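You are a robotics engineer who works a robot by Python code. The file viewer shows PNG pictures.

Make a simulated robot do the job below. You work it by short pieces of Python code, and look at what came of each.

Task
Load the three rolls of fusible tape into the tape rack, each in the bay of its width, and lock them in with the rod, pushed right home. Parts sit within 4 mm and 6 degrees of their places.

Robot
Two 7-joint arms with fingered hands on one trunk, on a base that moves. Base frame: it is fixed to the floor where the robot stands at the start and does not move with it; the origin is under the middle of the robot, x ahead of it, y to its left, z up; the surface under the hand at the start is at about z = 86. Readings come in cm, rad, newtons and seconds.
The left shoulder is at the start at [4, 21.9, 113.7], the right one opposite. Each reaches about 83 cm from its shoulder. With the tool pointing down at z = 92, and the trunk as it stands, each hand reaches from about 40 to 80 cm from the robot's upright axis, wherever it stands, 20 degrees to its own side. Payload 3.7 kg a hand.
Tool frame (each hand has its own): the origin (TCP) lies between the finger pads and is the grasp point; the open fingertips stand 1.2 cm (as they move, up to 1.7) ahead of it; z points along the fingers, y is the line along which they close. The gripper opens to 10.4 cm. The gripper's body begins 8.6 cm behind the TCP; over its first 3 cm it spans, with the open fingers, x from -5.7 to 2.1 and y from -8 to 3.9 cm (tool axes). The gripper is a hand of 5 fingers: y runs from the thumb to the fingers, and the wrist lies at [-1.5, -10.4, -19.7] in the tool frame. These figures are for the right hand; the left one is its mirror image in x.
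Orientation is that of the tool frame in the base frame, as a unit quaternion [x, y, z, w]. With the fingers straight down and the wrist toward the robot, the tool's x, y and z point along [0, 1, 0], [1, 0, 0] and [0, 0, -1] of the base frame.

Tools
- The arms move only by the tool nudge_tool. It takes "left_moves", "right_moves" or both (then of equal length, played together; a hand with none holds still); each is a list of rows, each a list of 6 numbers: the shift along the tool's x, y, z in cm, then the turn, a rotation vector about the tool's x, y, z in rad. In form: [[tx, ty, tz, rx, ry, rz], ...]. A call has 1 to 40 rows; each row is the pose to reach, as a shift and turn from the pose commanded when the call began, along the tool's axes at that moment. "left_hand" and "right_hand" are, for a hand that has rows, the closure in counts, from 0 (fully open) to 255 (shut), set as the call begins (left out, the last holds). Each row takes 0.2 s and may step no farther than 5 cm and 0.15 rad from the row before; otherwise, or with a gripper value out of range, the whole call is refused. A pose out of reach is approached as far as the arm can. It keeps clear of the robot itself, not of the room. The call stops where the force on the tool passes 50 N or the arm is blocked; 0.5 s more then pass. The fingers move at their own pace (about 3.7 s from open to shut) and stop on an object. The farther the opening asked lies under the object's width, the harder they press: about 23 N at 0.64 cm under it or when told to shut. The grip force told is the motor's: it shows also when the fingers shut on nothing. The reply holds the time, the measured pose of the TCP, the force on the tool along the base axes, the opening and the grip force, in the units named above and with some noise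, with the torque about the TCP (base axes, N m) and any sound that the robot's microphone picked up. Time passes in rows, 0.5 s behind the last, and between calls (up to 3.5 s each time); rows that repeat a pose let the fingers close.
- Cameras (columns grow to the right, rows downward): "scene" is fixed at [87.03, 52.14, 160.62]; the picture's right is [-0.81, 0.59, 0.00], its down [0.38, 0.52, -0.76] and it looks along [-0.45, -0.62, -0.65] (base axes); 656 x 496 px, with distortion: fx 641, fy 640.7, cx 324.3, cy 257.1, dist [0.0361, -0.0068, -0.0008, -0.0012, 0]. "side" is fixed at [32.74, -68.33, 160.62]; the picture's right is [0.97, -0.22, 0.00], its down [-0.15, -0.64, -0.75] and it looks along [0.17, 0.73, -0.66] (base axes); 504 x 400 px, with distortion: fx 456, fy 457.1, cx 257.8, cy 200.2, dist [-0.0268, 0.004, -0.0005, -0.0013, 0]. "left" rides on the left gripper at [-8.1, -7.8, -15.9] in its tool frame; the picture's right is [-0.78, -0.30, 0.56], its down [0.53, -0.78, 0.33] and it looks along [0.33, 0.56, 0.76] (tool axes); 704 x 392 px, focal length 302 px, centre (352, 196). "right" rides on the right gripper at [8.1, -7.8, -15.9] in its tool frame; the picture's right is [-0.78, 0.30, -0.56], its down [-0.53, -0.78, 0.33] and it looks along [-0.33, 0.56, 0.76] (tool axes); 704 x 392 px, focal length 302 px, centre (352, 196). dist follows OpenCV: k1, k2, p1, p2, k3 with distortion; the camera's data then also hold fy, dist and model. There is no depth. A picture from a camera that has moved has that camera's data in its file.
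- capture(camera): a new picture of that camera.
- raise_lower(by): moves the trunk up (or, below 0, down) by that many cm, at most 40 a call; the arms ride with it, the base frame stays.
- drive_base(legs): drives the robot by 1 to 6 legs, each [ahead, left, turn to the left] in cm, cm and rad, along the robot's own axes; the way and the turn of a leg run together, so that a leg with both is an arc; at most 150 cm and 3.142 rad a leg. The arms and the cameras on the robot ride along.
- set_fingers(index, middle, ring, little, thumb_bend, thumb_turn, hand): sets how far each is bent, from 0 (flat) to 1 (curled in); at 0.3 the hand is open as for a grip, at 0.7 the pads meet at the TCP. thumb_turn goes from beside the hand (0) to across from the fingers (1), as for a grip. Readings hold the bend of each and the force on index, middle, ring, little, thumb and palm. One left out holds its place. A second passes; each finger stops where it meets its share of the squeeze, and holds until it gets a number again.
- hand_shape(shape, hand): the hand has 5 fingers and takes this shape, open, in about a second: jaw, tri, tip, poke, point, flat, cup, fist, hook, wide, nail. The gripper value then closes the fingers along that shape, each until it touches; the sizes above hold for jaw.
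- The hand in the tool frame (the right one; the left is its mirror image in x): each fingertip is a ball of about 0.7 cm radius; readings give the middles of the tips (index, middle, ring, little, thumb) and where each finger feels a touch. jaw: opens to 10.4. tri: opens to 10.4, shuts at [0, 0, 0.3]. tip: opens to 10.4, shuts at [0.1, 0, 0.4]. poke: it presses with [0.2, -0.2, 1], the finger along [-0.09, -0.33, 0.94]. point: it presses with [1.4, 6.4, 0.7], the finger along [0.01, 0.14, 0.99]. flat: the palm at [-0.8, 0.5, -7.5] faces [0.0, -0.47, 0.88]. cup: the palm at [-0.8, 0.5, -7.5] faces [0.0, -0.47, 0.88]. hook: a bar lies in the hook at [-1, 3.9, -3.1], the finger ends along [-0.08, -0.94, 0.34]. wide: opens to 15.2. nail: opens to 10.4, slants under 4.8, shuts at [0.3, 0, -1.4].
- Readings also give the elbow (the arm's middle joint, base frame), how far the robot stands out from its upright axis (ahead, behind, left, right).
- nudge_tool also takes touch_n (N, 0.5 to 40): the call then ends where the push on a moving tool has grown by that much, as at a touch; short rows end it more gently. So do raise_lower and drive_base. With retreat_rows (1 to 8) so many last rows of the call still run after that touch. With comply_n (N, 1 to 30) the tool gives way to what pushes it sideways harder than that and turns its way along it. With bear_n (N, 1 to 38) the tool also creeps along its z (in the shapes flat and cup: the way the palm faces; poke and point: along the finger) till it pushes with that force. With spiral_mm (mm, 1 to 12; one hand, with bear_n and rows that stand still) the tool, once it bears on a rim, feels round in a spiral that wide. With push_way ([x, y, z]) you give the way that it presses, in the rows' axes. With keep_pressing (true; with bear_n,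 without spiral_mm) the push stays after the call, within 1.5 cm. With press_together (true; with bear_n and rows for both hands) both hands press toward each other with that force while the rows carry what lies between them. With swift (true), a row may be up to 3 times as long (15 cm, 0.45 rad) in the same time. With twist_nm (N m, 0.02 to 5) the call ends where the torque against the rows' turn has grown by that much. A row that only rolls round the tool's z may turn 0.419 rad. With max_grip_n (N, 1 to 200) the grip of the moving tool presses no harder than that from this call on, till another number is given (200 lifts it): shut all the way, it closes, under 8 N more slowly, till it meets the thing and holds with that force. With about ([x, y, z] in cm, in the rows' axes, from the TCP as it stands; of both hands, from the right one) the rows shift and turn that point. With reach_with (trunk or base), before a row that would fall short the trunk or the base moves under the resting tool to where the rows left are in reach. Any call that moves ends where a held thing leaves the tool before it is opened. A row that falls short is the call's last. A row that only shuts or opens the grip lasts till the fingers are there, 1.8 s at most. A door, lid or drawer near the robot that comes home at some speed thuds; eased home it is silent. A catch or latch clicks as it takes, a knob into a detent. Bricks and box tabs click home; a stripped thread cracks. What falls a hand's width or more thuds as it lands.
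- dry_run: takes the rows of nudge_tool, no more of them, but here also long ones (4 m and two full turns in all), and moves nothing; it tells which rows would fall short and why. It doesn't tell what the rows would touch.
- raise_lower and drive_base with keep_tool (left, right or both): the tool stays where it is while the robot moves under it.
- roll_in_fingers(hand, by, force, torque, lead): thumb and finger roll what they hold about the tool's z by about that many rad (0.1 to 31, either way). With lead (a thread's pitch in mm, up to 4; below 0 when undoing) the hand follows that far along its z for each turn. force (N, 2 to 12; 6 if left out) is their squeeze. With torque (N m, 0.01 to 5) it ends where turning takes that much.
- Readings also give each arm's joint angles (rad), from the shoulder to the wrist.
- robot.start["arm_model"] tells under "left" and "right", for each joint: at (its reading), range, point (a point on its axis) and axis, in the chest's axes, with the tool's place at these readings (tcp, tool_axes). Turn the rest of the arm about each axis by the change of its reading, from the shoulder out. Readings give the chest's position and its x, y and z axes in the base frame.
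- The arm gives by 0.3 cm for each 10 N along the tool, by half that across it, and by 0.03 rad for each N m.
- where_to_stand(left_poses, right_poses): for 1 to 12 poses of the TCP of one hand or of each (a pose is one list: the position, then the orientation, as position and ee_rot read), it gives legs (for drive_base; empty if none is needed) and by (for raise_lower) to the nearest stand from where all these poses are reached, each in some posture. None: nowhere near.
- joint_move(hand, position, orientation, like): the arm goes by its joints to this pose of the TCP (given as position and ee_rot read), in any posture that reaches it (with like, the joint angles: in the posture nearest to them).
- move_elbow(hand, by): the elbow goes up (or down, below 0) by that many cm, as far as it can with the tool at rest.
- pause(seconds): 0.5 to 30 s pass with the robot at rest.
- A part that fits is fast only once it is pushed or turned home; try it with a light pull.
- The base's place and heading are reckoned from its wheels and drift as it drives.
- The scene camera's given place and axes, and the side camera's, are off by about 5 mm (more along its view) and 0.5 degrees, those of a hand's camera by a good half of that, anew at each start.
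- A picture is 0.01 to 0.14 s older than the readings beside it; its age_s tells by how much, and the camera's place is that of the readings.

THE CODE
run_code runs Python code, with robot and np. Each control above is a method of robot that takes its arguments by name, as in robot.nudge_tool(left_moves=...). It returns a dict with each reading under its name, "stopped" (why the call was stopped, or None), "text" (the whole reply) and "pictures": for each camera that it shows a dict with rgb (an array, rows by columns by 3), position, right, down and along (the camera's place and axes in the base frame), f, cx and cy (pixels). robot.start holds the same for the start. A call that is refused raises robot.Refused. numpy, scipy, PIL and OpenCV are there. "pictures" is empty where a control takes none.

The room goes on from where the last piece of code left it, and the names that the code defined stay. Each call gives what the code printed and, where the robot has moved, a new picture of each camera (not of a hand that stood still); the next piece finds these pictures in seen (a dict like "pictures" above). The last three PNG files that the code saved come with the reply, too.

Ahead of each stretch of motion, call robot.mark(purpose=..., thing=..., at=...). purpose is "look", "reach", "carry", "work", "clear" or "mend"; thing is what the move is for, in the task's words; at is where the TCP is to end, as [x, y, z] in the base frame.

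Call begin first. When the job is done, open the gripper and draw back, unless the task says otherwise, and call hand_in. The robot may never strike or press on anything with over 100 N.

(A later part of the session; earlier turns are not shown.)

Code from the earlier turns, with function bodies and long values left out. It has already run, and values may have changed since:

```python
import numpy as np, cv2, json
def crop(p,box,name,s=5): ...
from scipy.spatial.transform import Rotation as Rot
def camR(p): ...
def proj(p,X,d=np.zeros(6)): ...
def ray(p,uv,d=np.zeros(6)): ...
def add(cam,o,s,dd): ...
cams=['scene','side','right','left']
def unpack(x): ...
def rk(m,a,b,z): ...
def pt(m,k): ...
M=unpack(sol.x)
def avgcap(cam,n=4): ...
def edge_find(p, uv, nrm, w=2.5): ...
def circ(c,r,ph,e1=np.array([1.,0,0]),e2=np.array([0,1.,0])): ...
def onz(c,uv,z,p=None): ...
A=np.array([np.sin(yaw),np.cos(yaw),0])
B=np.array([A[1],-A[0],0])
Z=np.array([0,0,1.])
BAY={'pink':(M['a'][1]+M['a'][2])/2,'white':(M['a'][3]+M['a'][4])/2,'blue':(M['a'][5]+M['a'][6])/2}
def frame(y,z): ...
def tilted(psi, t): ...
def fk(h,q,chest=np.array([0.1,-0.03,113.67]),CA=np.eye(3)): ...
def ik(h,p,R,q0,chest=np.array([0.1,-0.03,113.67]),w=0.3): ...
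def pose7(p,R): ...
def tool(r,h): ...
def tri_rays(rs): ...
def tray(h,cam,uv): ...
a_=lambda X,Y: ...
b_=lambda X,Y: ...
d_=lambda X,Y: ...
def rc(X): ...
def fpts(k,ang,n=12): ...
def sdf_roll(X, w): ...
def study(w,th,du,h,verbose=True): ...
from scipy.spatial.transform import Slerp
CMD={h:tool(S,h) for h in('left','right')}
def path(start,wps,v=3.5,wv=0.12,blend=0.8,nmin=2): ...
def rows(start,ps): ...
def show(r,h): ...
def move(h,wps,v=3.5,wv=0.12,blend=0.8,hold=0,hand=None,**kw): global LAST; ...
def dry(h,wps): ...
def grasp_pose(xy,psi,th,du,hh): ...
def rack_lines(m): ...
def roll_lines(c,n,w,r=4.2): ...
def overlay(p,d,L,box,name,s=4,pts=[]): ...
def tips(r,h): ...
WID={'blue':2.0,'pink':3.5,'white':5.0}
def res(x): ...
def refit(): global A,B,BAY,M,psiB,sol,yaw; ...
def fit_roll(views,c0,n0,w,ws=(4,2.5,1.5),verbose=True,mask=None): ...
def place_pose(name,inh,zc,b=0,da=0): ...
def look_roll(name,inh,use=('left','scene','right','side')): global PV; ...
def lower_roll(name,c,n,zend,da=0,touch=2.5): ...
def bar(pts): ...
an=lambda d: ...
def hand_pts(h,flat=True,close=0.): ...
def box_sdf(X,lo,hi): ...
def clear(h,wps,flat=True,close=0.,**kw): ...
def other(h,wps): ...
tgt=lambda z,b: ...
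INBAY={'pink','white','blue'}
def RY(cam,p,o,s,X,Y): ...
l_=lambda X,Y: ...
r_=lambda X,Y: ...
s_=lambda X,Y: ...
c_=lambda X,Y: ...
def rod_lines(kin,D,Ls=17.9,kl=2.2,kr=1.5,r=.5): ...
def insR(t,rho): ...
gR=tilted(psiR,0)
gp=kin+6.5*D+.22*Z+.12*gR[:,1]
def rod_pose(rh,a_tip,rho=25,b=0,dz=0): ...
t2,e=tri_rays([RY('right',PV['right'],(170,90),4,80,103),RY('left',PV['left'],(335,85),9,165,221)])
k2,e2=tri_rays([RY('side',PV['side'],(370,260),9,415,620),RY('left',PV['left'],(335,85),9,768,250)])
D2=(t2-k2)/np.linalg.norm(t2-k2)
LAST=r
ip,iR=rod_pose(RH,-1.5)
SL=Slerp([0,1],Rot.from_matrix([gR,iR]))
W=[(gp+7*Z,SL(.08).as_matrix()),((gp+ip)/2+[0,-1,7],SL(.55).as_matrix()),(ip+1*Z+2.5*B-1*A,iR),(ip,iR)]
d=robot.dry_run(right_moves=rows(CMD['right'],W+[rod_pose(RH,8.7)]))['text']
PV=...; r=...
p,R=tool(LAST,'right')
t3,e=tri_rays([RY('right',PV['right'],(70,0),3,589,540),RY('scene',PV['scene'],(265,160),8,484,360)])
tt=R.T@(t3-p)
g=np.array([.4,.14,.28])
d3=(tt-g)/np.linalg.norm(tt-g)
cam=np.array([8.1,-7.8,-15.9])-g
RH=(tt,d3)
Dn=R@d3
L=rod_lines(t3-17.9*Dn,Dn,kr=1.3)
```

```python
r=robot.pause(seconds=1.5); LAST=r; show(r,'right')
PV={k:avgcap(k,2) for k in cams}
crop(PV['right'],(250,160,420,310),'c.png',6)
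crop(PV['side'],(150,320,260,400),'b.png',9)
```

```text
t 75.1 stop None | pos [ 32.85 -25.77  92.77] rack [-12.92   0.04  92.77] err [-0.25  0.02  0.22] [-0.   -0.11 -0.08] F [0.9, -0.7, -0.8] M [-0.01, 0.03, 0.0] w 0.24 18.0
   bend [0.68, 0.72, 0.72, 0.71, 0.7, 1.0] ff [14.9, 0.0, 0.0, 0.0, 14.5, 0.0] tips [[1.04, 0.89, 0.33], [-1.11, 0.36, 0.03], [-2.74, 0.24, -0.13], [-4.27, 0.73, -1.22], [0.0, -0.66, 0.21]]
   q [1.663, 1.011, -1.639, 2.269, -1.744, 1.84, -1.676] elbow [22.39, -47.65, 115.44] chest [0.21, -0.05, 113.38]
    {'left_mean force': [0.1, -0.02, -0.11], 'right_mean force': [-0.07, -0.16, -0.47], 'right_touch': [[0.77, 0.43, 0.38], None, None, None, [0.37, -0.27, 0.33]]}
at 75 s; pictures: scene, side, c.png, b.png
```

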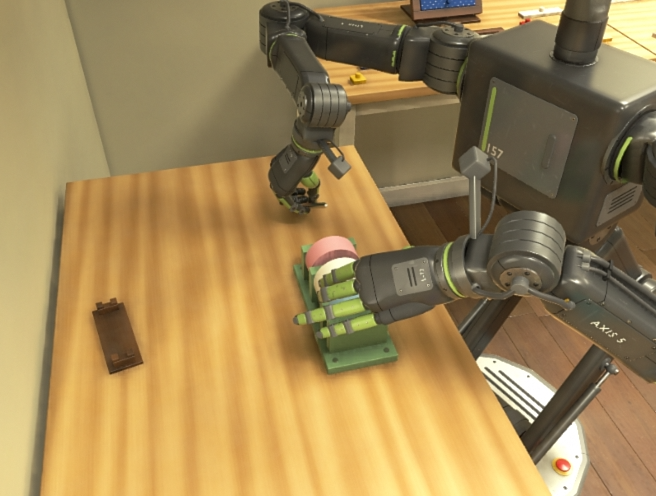

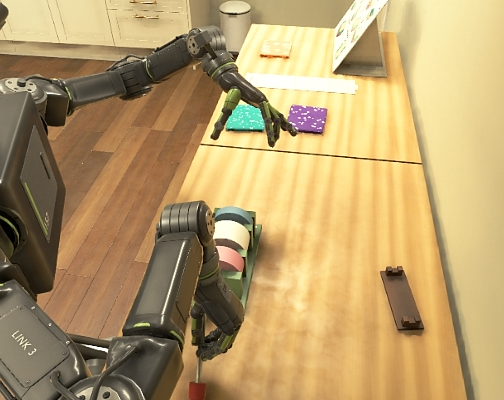

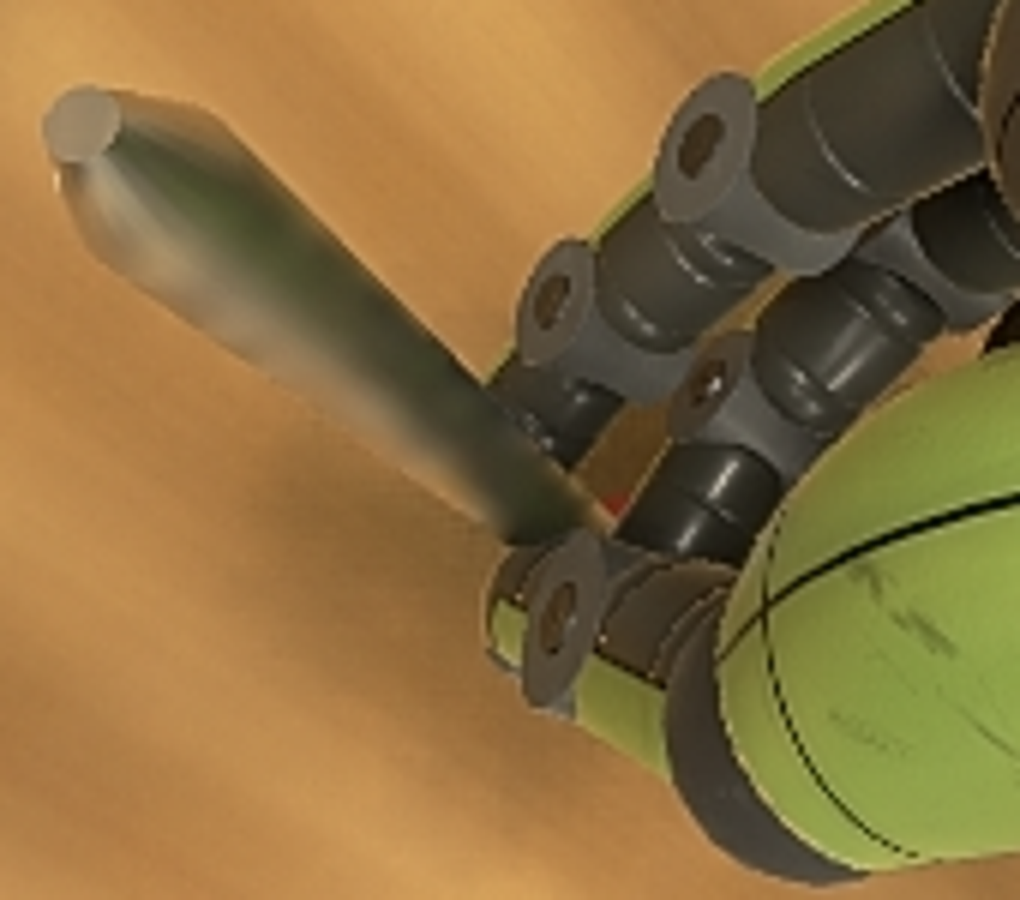

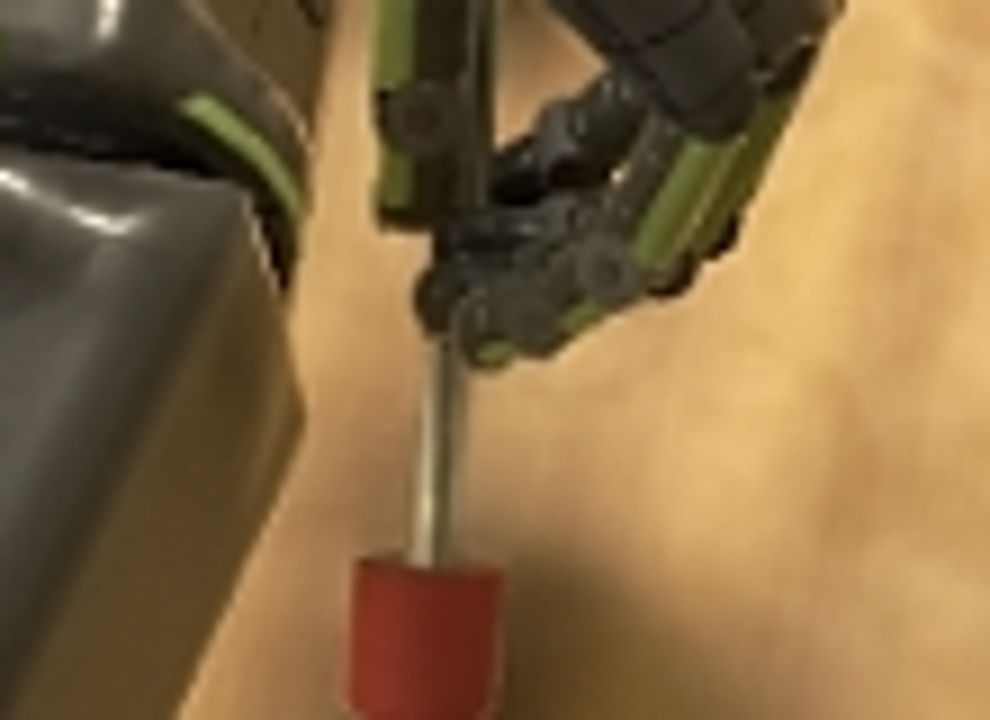

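```python
p,R=tool(LAST,'right')
ft=np.array(LAST['right_fingertips']); nt=ft[0]-ft[4]; nt/=np.linalg.norm(nt); g=(ft[0]+ft[4])/2+.03*nt
tt=np.array([7.3,-3.22,-7.8]); dt=(tt-g)/np.linalg.norm(tt-g); Lf=np.linalg.norm(tt-g); nt=nt-dt*(nt@dt); nt/=np.linalg.norm(nt)
print(nt,dt,g,Lf,[(R@nt)@v for v in(A,B,Z)])
def align(u,v):
    ax=np.cross(u,v); s=np.linalg.norm(ax); return Rot.from_rotvec(ax/(s+1e-12)*np.arctan2(s,u@v)).as_matrix()
def st_pose(slope,phi,roll,a_tip,z_tip=None):
    s=np.radians(slope); dw=np.cos(s)*A+np.sin(s)*Z; d=Rot.from_rotvec(-nt*np.radians(phi)).apply(dt)
    R1=Rot.from_rotvec(dw*np.radians(roll)).as_matrix()@align(R@d,dw)@R
    if z_tip is None: z_tip=86+1.3*np.cos(s)+20.1*np.sin(s)
    return rk(M,a_tip,0,z_tip)-R1@(g+Lf*d),R1,d
qR=np.array(LAST['right_joint angles'])
for sl,phi,at,zt in((24,14,-1.8,None),(14.4,30,-1.2,None),(14.4,45,-1.2,None),(0,45,1,92.3),(0,45,8.5,92.3),(0,60,1,92.3),(0,60,8.5,92.3)):
    for roll in(0,-15):
        p1,R1_,d=st_pose(sl,phi,roll,at,zt); q,e=ik('right',p1,R1_,qR)
        print(sl,phi,roll,'d',d,'tcp',rc(p1)[0],'rot',np.degrees(Rot.from_matrix(R1_@R.T).as_rotvec()),'q4,6',q[[3,5]],round(e,1),'wrist',rc(p1+R1_@[-1.5,-10.4,-19.7])[0],'low',(p1+R1_@[-1,3.8,-3.2])[2].round(1))
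```

```text
[0.53 0.84 0.09] [ 0.61 -0.3  -0.73] [0.54 0.14 0.27] 11.053828293345486 [np.float64(0.4483967029857707), np.float64(0.6684566597764721), np.float64(-0.5933852801948932)]
24 14 0 d [ 0.74 -0.4  -0.54] tcp [-12.31  -0.    91.33] rot [  1.11   5.32 -12.01] q4,6 [2.14 1.84] 0.0 wrist [ -6.78   1.81 112.88] low 92.3
24 14 -15 d [ 0.74 -0.4  -0.54] tcp [-12.3   -0.15  91.31] rot [ -2.34  -7.98 -18.13] q4,6 [2.3 1.9] 0.0 wrist [ -6.72  -2.92 112.75] low 93.4
14.4 30 0 d [ 0.82 -0.49 -0.29] tcp [-12.32  -0.08  89.96] rot [  3.51   5.14 -23.68] q4,6 [2.11 1.81] 0.0 wrist [ -7.97   2.91 111.65] low 90.9
14.4 30 -15 d [ 0.82 -0.49 -0.29] tcp [-12.31  -0.22  89.92] rot [  1.14  -9.4  -27.05] q4,6 [2.3  1.84] 0.0 wrist [ -7.98  -2.48 111.7 ] low 91.9
14.4 45 0 d [ 0.85 -0.53 -0.04] tcp [-12.38  -0.16  89.87] rot [ 15.16   3.14 -33.29] q4,6 [2.16 1.63] 0.0 wrist [-12.89   3.28 111.92] low 90.3
14.4 45 -15 d [ 0.85 -0.53 -0.04] tcp [-12.37  -0.28  89.81] rot [ 13.89 -11.96 -35.06] q4,6 [2.37 1.63] 0.0 wrist [-12.92  -2.51 112.02] low 91.2
0 45 0 d [ 0.85 -0.53 -0.04] tcp [-10.42  -0.2   92.75] rot [  0.24  -0.1  -34.03] q4,6 [2.12 1.9 ] 0.0 wrist [ -5.44   1.58 114.44] low 94.2
0 45 -15 d [ 0.85 -0.53 -0.04] tcp [-10.42  -0.31  92.69] rot [ -1.03 -15.27 -33.8 ] q4,6 [2.32 1.95] 0.0 wrist [ -5.44  -4.21 114.1 ] low 95.1
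0 45 0 d [ 0.85 -0.53 -0.04] tcp [-2.92 -0.2  92.75] rot [  0.24  -0.1  -34.03] q4,6 [1.97 1.9 ] 0.0 wrist [  2.06   1.58 114.44] low 94.2
0 45 -15 d [ 0.85 -0.53 -0.04] tcp [-2.92 -0.31 92.69] rot [ -1.03 -15.27 -33.8 ] q4,6 [2.15 1.96] 0.0 wrist [  2.06  -4.21 114.1 ] low 95.1
0 60 0 d [ 0.81 -0.54  0.22] tcp [-10.48  -0.28  92.65] rot [ 12.52  -5.01 -42.36] q4,6 [2.24 1.72] 0.0 wrist [-10.45   0.41 114.97] low 93.7
0 60 -15 d [ 0.81 -0.54  0.22] tcp [-10.48  -0.37  92.56] rot [ 12.31 -20.26 -40.35] q4,6 [2.44 1.77] 0.0 wrist [-10.45  -5.47 114.3 ] low 94.4
0 60 0 d [ 0.81 -0.54  0.22] tcp [-2.98 -0.28 92.65] rot [ 12.52  -5.01 -42.36] q4,6 [2.12 1.74] 0.0 wrist [ -2.95   0.41 114.97] low 93.7
0 60 -15 d [ 0.81 -0.54  0.22] tcp [-2.98 -0.37 92.56] rot [ 12.31 -20.26 -40.35] q4,6 [2.3  1.82] 0.0 wrist [ -2.95  -5.47 114.3 ] low 94.4
at 75 s; pictures: none, as the robot has not moved
```

```python
ps=[]
for sl in np.linspace(34.4,14.6,11)[1:]:
    at=np.interp(sl,[14.4,19,24,29,34.4],[-1.4,-1.5,-1.8,-2.4,-3.4]); p1,R1_,d=st_pose(sl,34.4-sl,0,at); ps.append((p1,R1_))
robot.mark(purpose='mend',thing='rod',at=[float(v) for v in ps[-1][0]])
r=robot.nudge_tool(right_moves=rows(CMD['right'],ps),max_grip_n=10,touch_n=6); LAST=r
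CMD['right']=tool(r,'right') if r['stopped'] else ps[-1]; show(r,'right')
RH=(g+Lf*d,d)
PV={k:avgcap(k,2) for k in cams}
def show_rod():
    p,R=tool(LAST,'right'); t=p+R@RH[0]; Dn=R@RH[1]; print('expected tip',rc(t)[0],np.round([Dn@B,Dn[2]],3).tolist())
    L=rack_lines(M)[:5]+rod_lines(t-17.9*Dn,Dn,kr=1.3)+[circ(rk(M,0,0,M['zh']),.6,np.linspace(0,2*np.pi,30),B,Z)]
    overlay(PV['right'],M['d']['right'],L,(40,20,420,350),'a.png',3)
    overlay(PV['side'],M['d']['side'],L,(130,260,270,400),'b.png',7)
    overlay(PV['scene'],M['d']['scene'],L,(265,160,385,280),'c.png',8)
show_rod()
```

```text
t 77.4 stop None | pos [ 32.7  -25.28  90.31] rack [-12.52  -0.28  90.31] err [-0.25  0.04  0.28] [-0.02 -0.06  0.06] F [1.4, -0.5, -0.8] M [0.0, 0.04, -0.01] w 0.4 9.6
   bend [0.67, 0.71, 0.71, 0.71, 0.69, 1.0] ff [7.8, 2.1, 0.0, 0.0, 7.7, 0.0] tips [[0.5, 1.0, 0.43], [-1.18, 0.68, 0.22], [-2.68, 0.38, -0.11], [-4.27, 0.73, -1.22], [0.15, -0.89, 0.26]]
   q [1.775, 0.89, -1.89, 2.119, -1.593, 1.792, -1.429] elbow [25.29, -45.5, 117.04] chest [0.19, -0.03, 113.46]
    {'right_touch': [[0.46, 0.46, 0.48], [-0.72, 0.4, 0.88], None, None, [0.18, -0.44, 0.32]], "right joints allow a turn about the tool's z of": [1.92, -1.222]}
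expected tip [-1.46 -0.26 92.6 ] [-0.001, 0.252]
at 77 s; pictures: scene, right, side, a.png, b.png, c.png
```

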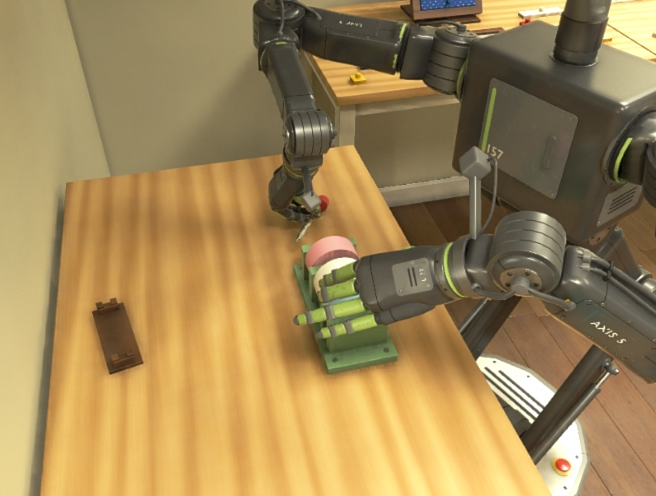

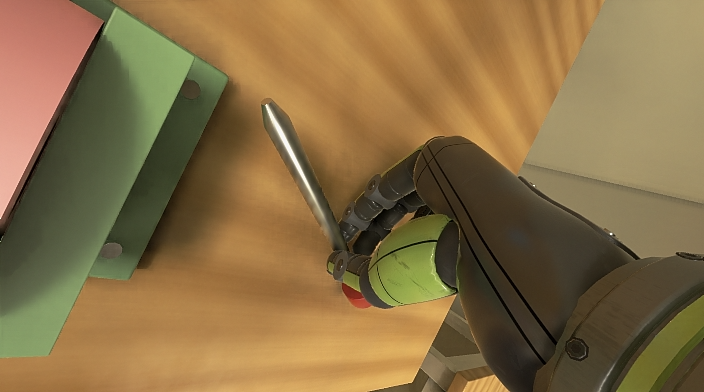

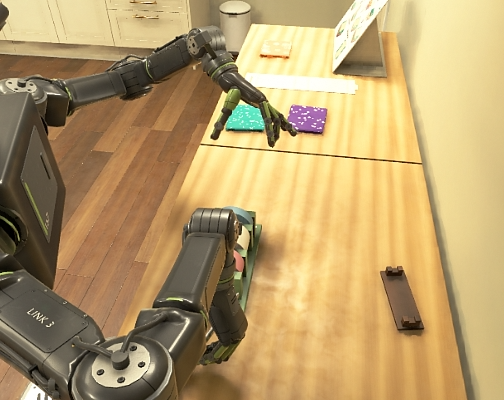

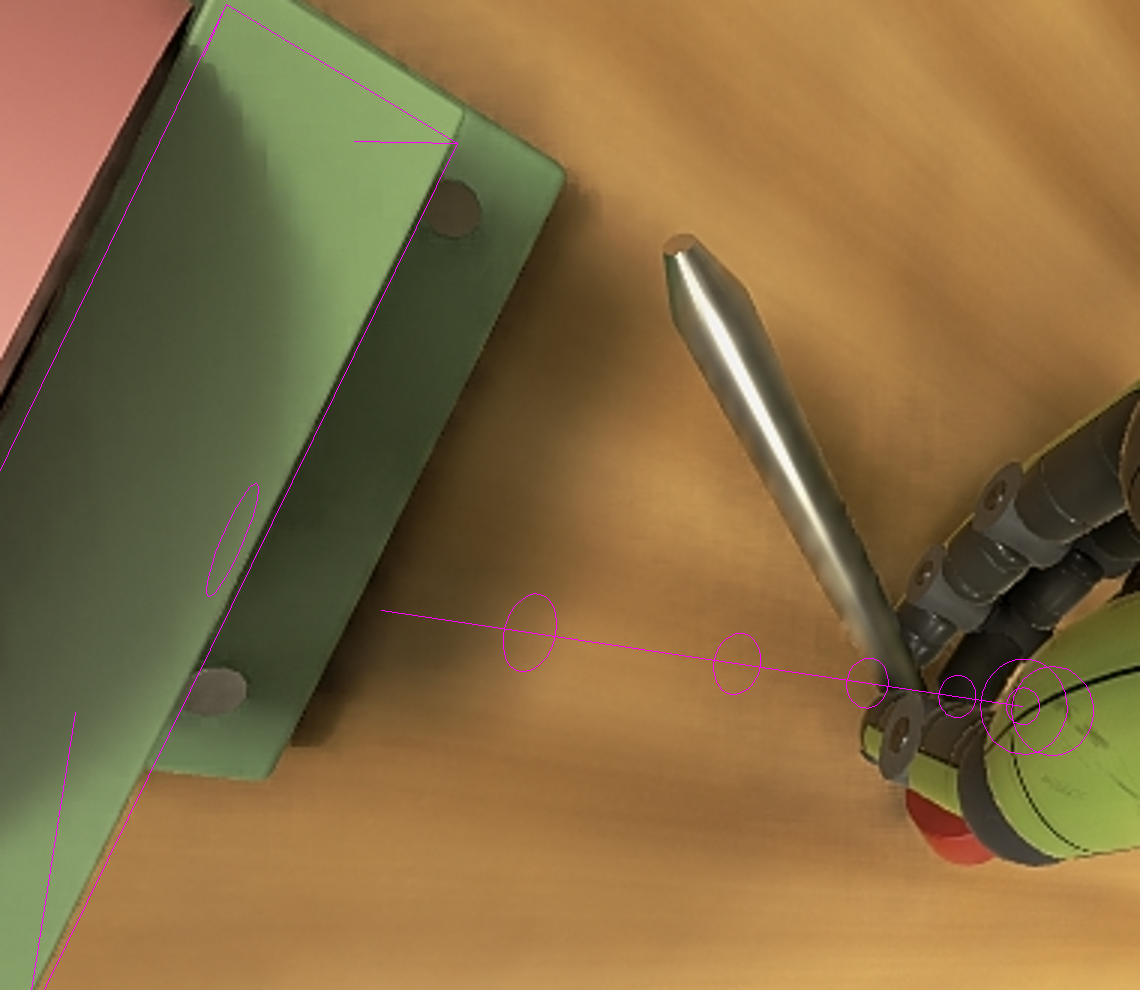

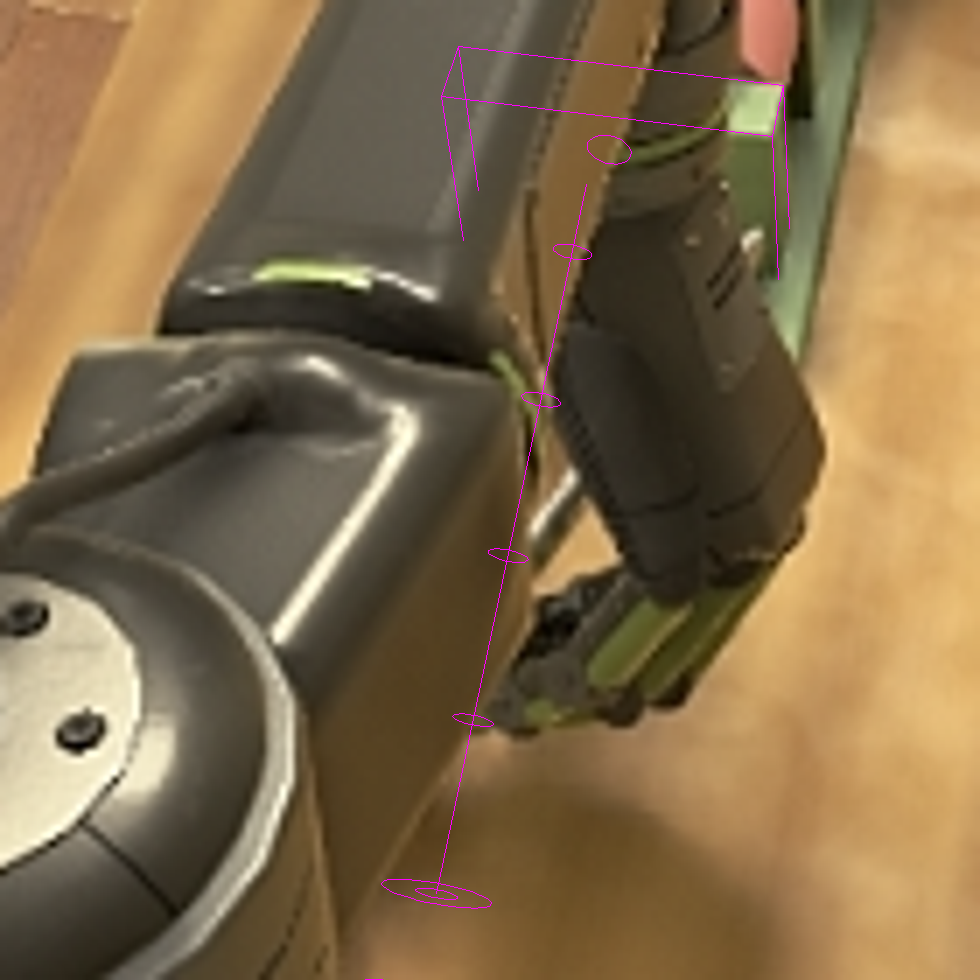

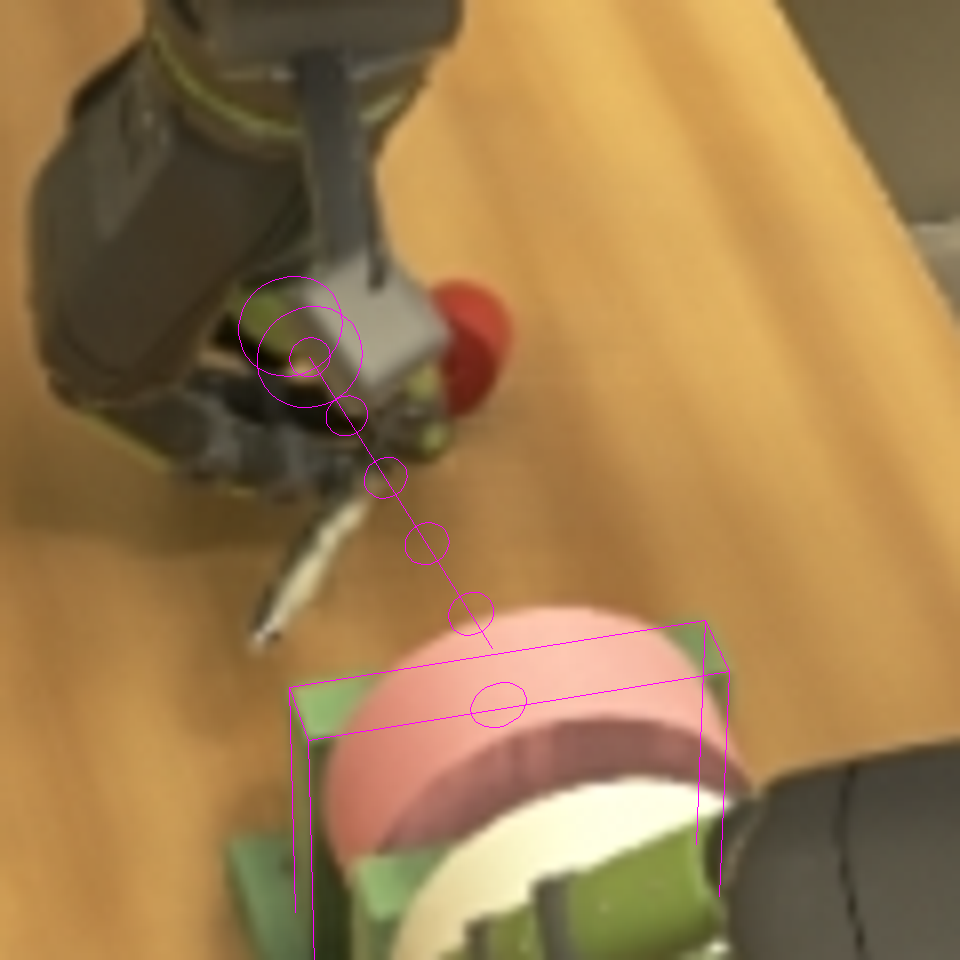

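```python
PR4=dict(PV); R4=LAST
p,R=tool(LAST,'right')
t4,e=tri_rays([RY('right',PV['right'],(40,20),3,680,244),RY('scene',PV['scene'],(265,160),8,256,645)])
ft=np.array(LAST['right_fingertips']); g=(ft[0]+ft[4])/2
tt=R.T@(t4-p); d4=(tt-g)/np.linalg.norm(tt-g)
print(rc(t4)[0],e,tt,np.linalg.norm(tt-g),d4,'world',[(R@d4)@v for v in(A,B,Z)],'knob end',rc(t4-20.1*R@d4)[0])
RH=(tt,d4); Dn=R@d4; L=rod_lines(t4-17.9*Dn,Dn,kr=1.3)
overlay(PV['left'],M['d']['left'],L,(520,150,704,310),'a.png',6)
overlay(PV['right'],M['d']['right'],L,(240,80,430,320),'b.png',5,tips(LAST,'right'))
overlay(PV['scene'],M['d']['scene'],L,(265,160,365,260),'c.png',8)
```

```text
[-2.4   4.76 93.02] 0.11663431621502848 [ 8.76 -0.45 -7.64] 11.623881465670369 [ 0.73 -0.04 -0.69] world [np.float64(0.8551671149234288), np.float64(0.4423312090145956), np.float64(0.27024490205224133)] knob end [-19.59  -4.13  87.59]
at 77 s; pictures: a.png, b.png, c.png
```

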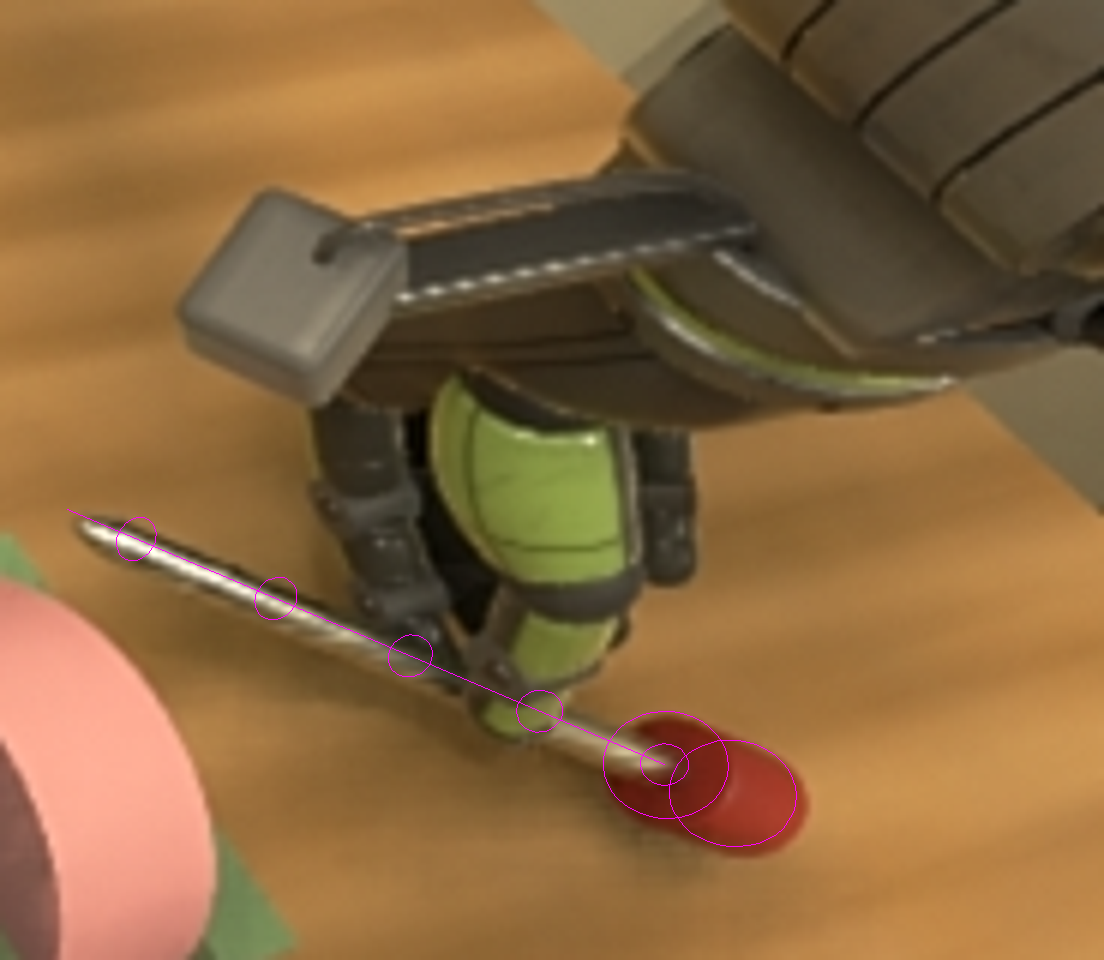

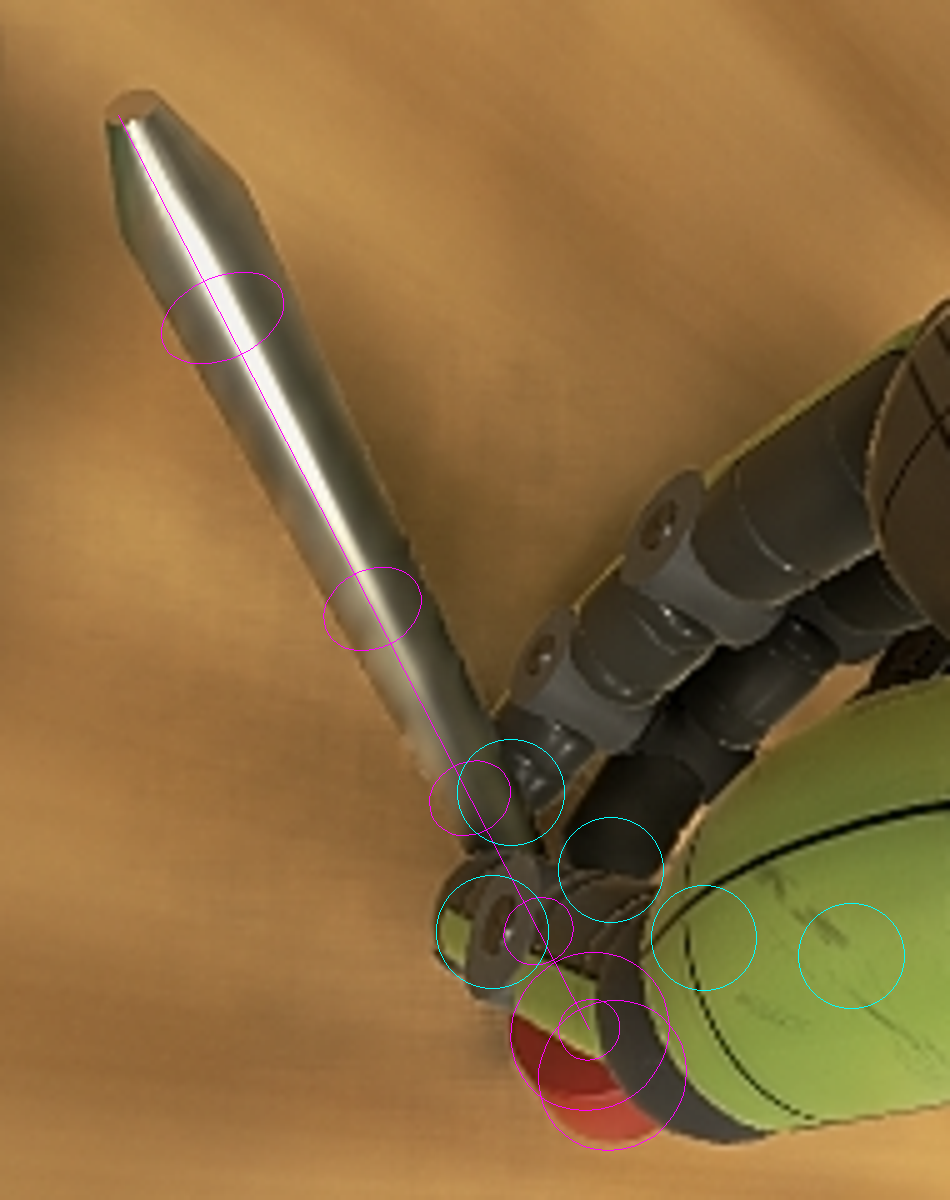

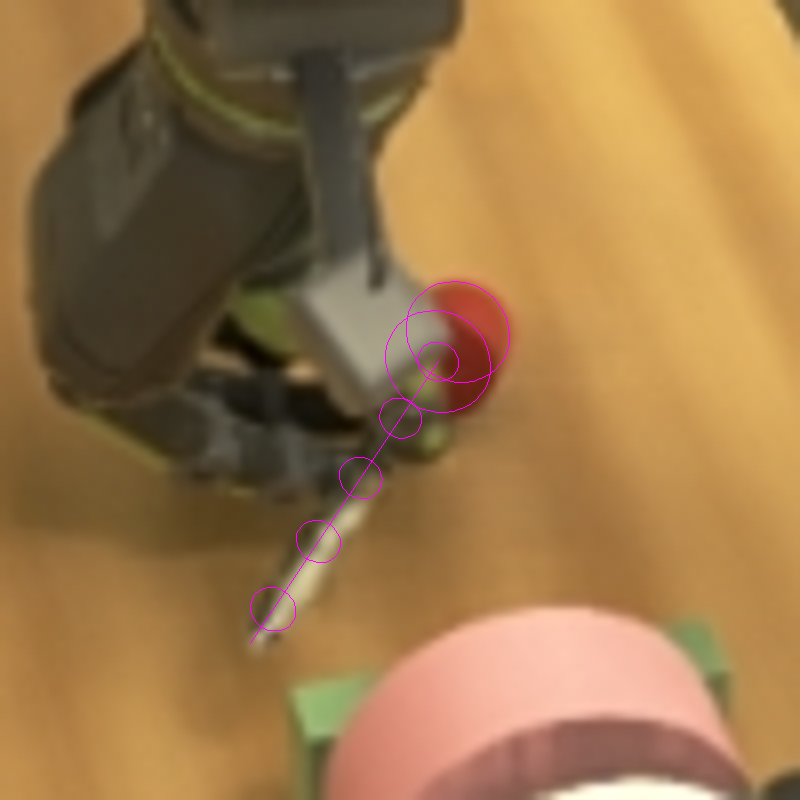

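```python
t4,e=tri_rays([RY('right',PV['right'],(40,20),3,680,244),RY('scene',PV['scene'],(265,160),8,256,645),RY('left',PV['left'],(520,150),6,78,523)])
k4,e2=tri_rays([RY('left',PV['left'],(520,150),6,668,768),RY('right',PV['right'],(240,80),5,585,1022)])
print(rc(t4)[0],e,rc(k4)[0],e2,np.linalg.norm(t4-k4))
tt=R.T@(t4-p); d4=(tt-g)/np.linalg.norm(tt-g); RH=(tt,d4); print(RH,np.linalg.norm(tt-g))
WR=np.array([-1.5,-10.4,-19.7])
def rp(a_tip,slope=0,roll=0,b=0,dz=0):
    s=np.radians(slope); dw=np.cos(s)*A+np.sin(s)*Z; up=Rot.from_rotvec(dw*np.radians(roll)).apply(np.cos(s)*Z-np.sin(s)*A)
    d=RH[1]; w=WR-d*(WR@d); w/=np.linalg.norm(w)
    R1=np.array([dw,up,np.cross(dw,up)]).T@np.array([d,w,np.cross(d,w)])
    return rk(M,a_tip,b,M['zh']+dz)-R1@RH[0],R1
qR=np.array(LAST['right_joint angles'])
for roll in(-20,-5,10):
    print('roll',roll,'rot',np.degrees(Rot.from_matrix(rp(-1.8,0,roll)[1]@R.T).as_rotvec()))
    P,Rd=hand_pts('right',False,.4)
    for at in(-1.8,3,5,7):
        p1,R1_=rp(at,0,roll); q,e=ik('right',p1,R1_,qR); X=P@R1_.T+p1; Y=rc(X)
        dr_=(np.min([box_sdf(Y,[M['a'][i],-4.5,86],[M['a'][i+1],4.5,93.65]) for i in(0,2,4,6)],0)-Rd).min()
        dl=min((sdf_roll(np.c_[Y[:,2]-92,Y[:,1],Y[:,0]-BAY[k]+WID[k]/2],WID[k])-Rd).min() for k in INBAY)
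        print('  ',at,q,round(e,1),'elbow',fk('right',q)[2][3],'rack',dr_.round(1),'rolls',dl.round(1),'cam',rc(p1+R1_@[8.1,-7.8,-15.9])[0])
    dry('right',[rp(-1.8,0,roll),rp(6,0,roll)]); other('right',[rp(-1.8,0,roll),rp(6,0,roll)])
```

```text
[-2.56  4.66 92.83] 0.22732853784574758 [-18.09  -3.23  87.83] 0.06302818783736419 18.11850749538848
(array([ 8.67, -0.38, -7.39]), array([ 0.73, -0.04, -0.68])) 11.390268657397828
roll -20 rot [-21.19  -3.81  24.98]
   -1.8 [ 1.84  0.64 -2.02  2.26 -1.79  1.99 -1.49] 0.0 elbow [ 29.67 -39.36 120.16] rack 5.4 rolls 4.6 cam [  3.85  -5.57 100.32]
   3 [ 1.82  0.48 -1.97  2.13 -1.72  1.99 -1.47] 0.0 elbow [ 32.15 -34.93 120.21] rack 3.0 rolls 2.4 cam [  8.65  -5.57 100.32]
   5 [ 1.81  0.42 -1.96  2.07 -1.7   1.99 -1.47] 0.0 elbow [ 32.94 -33.08 120.18] rack 1.7 rolls 1.5 cam [ 10.65  -5.57 100.32]
   7 [ 1.8   0.36 -1.95  2.01 -1.68  1.99 -1.47] 0.0 elbow [ 33.59 -31.24 120.12] rack 0.4 rolls 0.9 cam [ 12.65  -5.57 100.32]
every row is in reach
right fingertips at the last pose, as now bent (base frame): [[36.3, -19.0, 91.9], [35.9, -20.0, 93.3], [35.5, -20.8, 94.6], [35.9, -21.5, 96.4], [34.6, -18.5, 92.8]]
other hand 11.2
roll -5 rot [-12.56   8.5   27.11]
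   -1.8 [ 1.82  0.7  -1.96  2.12 -1.66  1.93 -1.77] 0.0 elbow [ 28.78 -40.87 119.31] rack 5.6 rolls 4.6 cam [  3.85  -3.3  101.48]
   3 [ 1.79  0.54 -1.92  2.   -1.61  1.93 -1.73] 0.0 elbow [ 31.49 -36.66 119.27] rack 2.0 rolls 2.4 cam [  8.65  -3.3  101.48]
   5 [ 1.78  0.48 -1.91  1.94 -1.59  1.94 -1.73] 0.0 elbow [ 32.4  -34.86 119.18] rack 0.8 rolls 1.5 cam [ 10.65  -3.3  101.48]
   7 [ 1.77  0.42 -1.9   1.88 -1.58  1.94 -1.73] 0.0 elbow [ 33.17 -33.05 119.07] rack -0.2 rolls 0.9 cam [ 12.65  -3.3  101.48]
every row is in reach
right fingertips at the last pose, as now bent (base frame): [[36.2, -18.9, 91.7], [36.1, -20.0, 93.0], [36.0, -21.0, 94.3], [36.9, -21.9, 95.9], [34.7, -18.6, 93.0]]
other hand 10.6
roll 10 rot [-3.77 20.74 28.93]
   -1.8 [ 1.76  0.72 -1.91  1.96 -1.53  1.92 -2.02] 0.0 elbow [ 28.7  -41.33 117.95] rack 5.0 rolls 4.6 cam [  3.85  -0.81 102.03]
   3 [ 1.73  0.57 -1.87  1.84 -1.49  1.93 -1.98] 0.0 elbow [ 31.39 -37.35 117.69] rack 1.3 rolls 2.4 cam [  8.65  -0.81 102.03]
   5 [ 1.72  0.51 -1.86  1.79 -1.48  1.93 -1.97] 0.0 elbow [ 32.32 -35.61 117.53] rack 0.4 rolls 1.4 cam [ 10.65  -0.81 102.03]
   7 [ 1.71  0.44 -1.85  1.73 -1.47  1.94 -1.97] 0.0 elbow [ 33.13 -33.82 117.36] rack -0.7 rolls 0.8 cam [ 12.65  -0.81 102.03]
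every row is in reach
right fingertips at the last pose, as now bent (base frame): [[36.0, -18.8, 91.6], [36.2, -20.1, 92.7], [36.4, -21.2, 93.9], [37.6, -22.2, 95.1], [34.9, -18.6, 93.2]]
other hand 10.8
at 77 s; pictures: scene, side
```

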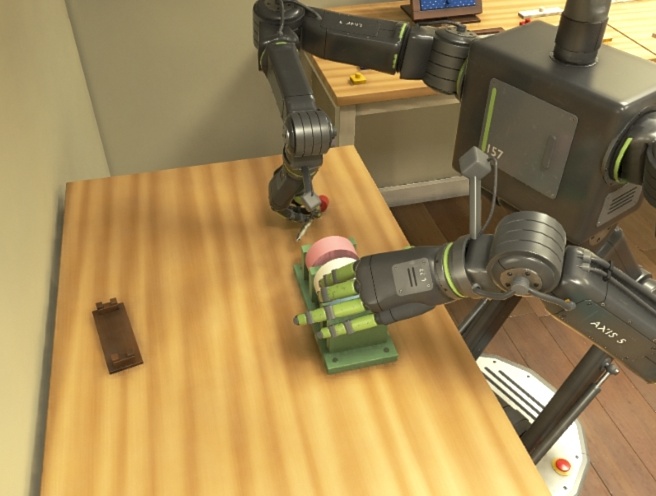

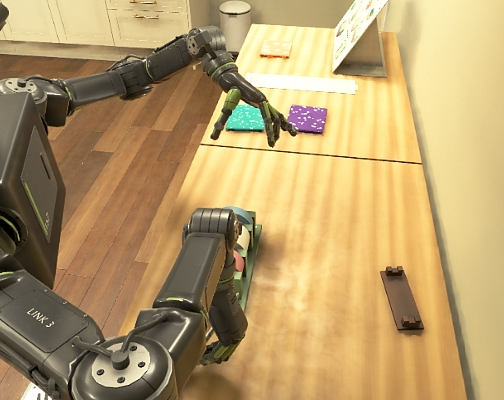

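```python
ip,iR=rp(-2.0,0,-20,b=.2,dz=-.2)
robot.mark(purpose='carry',thing='rod',at=[float(v) for v in ip])
r=move('right',[(ip,iR)],v=1,wv=.08)
PV={k:avgcap(k,2) for k in cams}
def show_rod():
    p,R=tool(LAST,'right'); t=p+R@RH[0]; Dn=R@RH[1]; print('expected tip',rc(t)[0],np.round([Dn@B,Dn[2]],3).tolist())
    L=rack_lines(M)[:5]+rod_lines(t-17.9*Dn,Dn,kr=1.3)+[circ(rk(M,0,0,M['zh']),.6,np.linspace(0,2*np.pi,30),B,Z)]
    overlay(PV['right'],M['d']['right'],L,(60,0,440,330),'a.png',3)
    overlay(PV['left'],M['d']['left'],L,(500,150,684,310),'b.png',6)
    overlay(PV['scene'],M['d']['scene'],L,(265,160,385,280),'c.png',8)
show_rod()
```

```text
t 79.8 stop None | pos [ 32.66 -26.29  92.63] rack [-13.47   0.06  92.63] err [-0.21 -0.    0.08] [-0.24  0.15 -0.2 ] F [0.1, -0.1, -1.7] M [0.01, -0.02, 0.02] w 0.34 10.4
   bend [0.68, 0.71, 0.71, 0.71, 0.7, 1.0] ff [7.7, 0.1, 0.0, 0.0, 7.3, 0.1] tips [[0.5, 1.0, 0.43], [-1.18, 0.68, 0.22], [-2.73, 0.62, -0.09], [-4.27, 0.73, -1.22], [-0.11, -0.93, 0.3]]
   q [1.988, 0.583, -2.166, 2.276, -1.719, 1.859, -1.463] elbow [29.44, -38.08, 124.04] chest [0.25, 0.23, 113.57]
    {'right_touch': [[0.42, 0.49, 0.4], None, None, None, [0.09, -0.43, 0.32]], "right joints allow a turn about the tool's z of": [1.571, -1.222]}
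expected tip [-2.08  0.04 92.1 ] [0.003, -0.005]
at 80 s; pictures: scene, right, side, a.png, b.png, c.png
```

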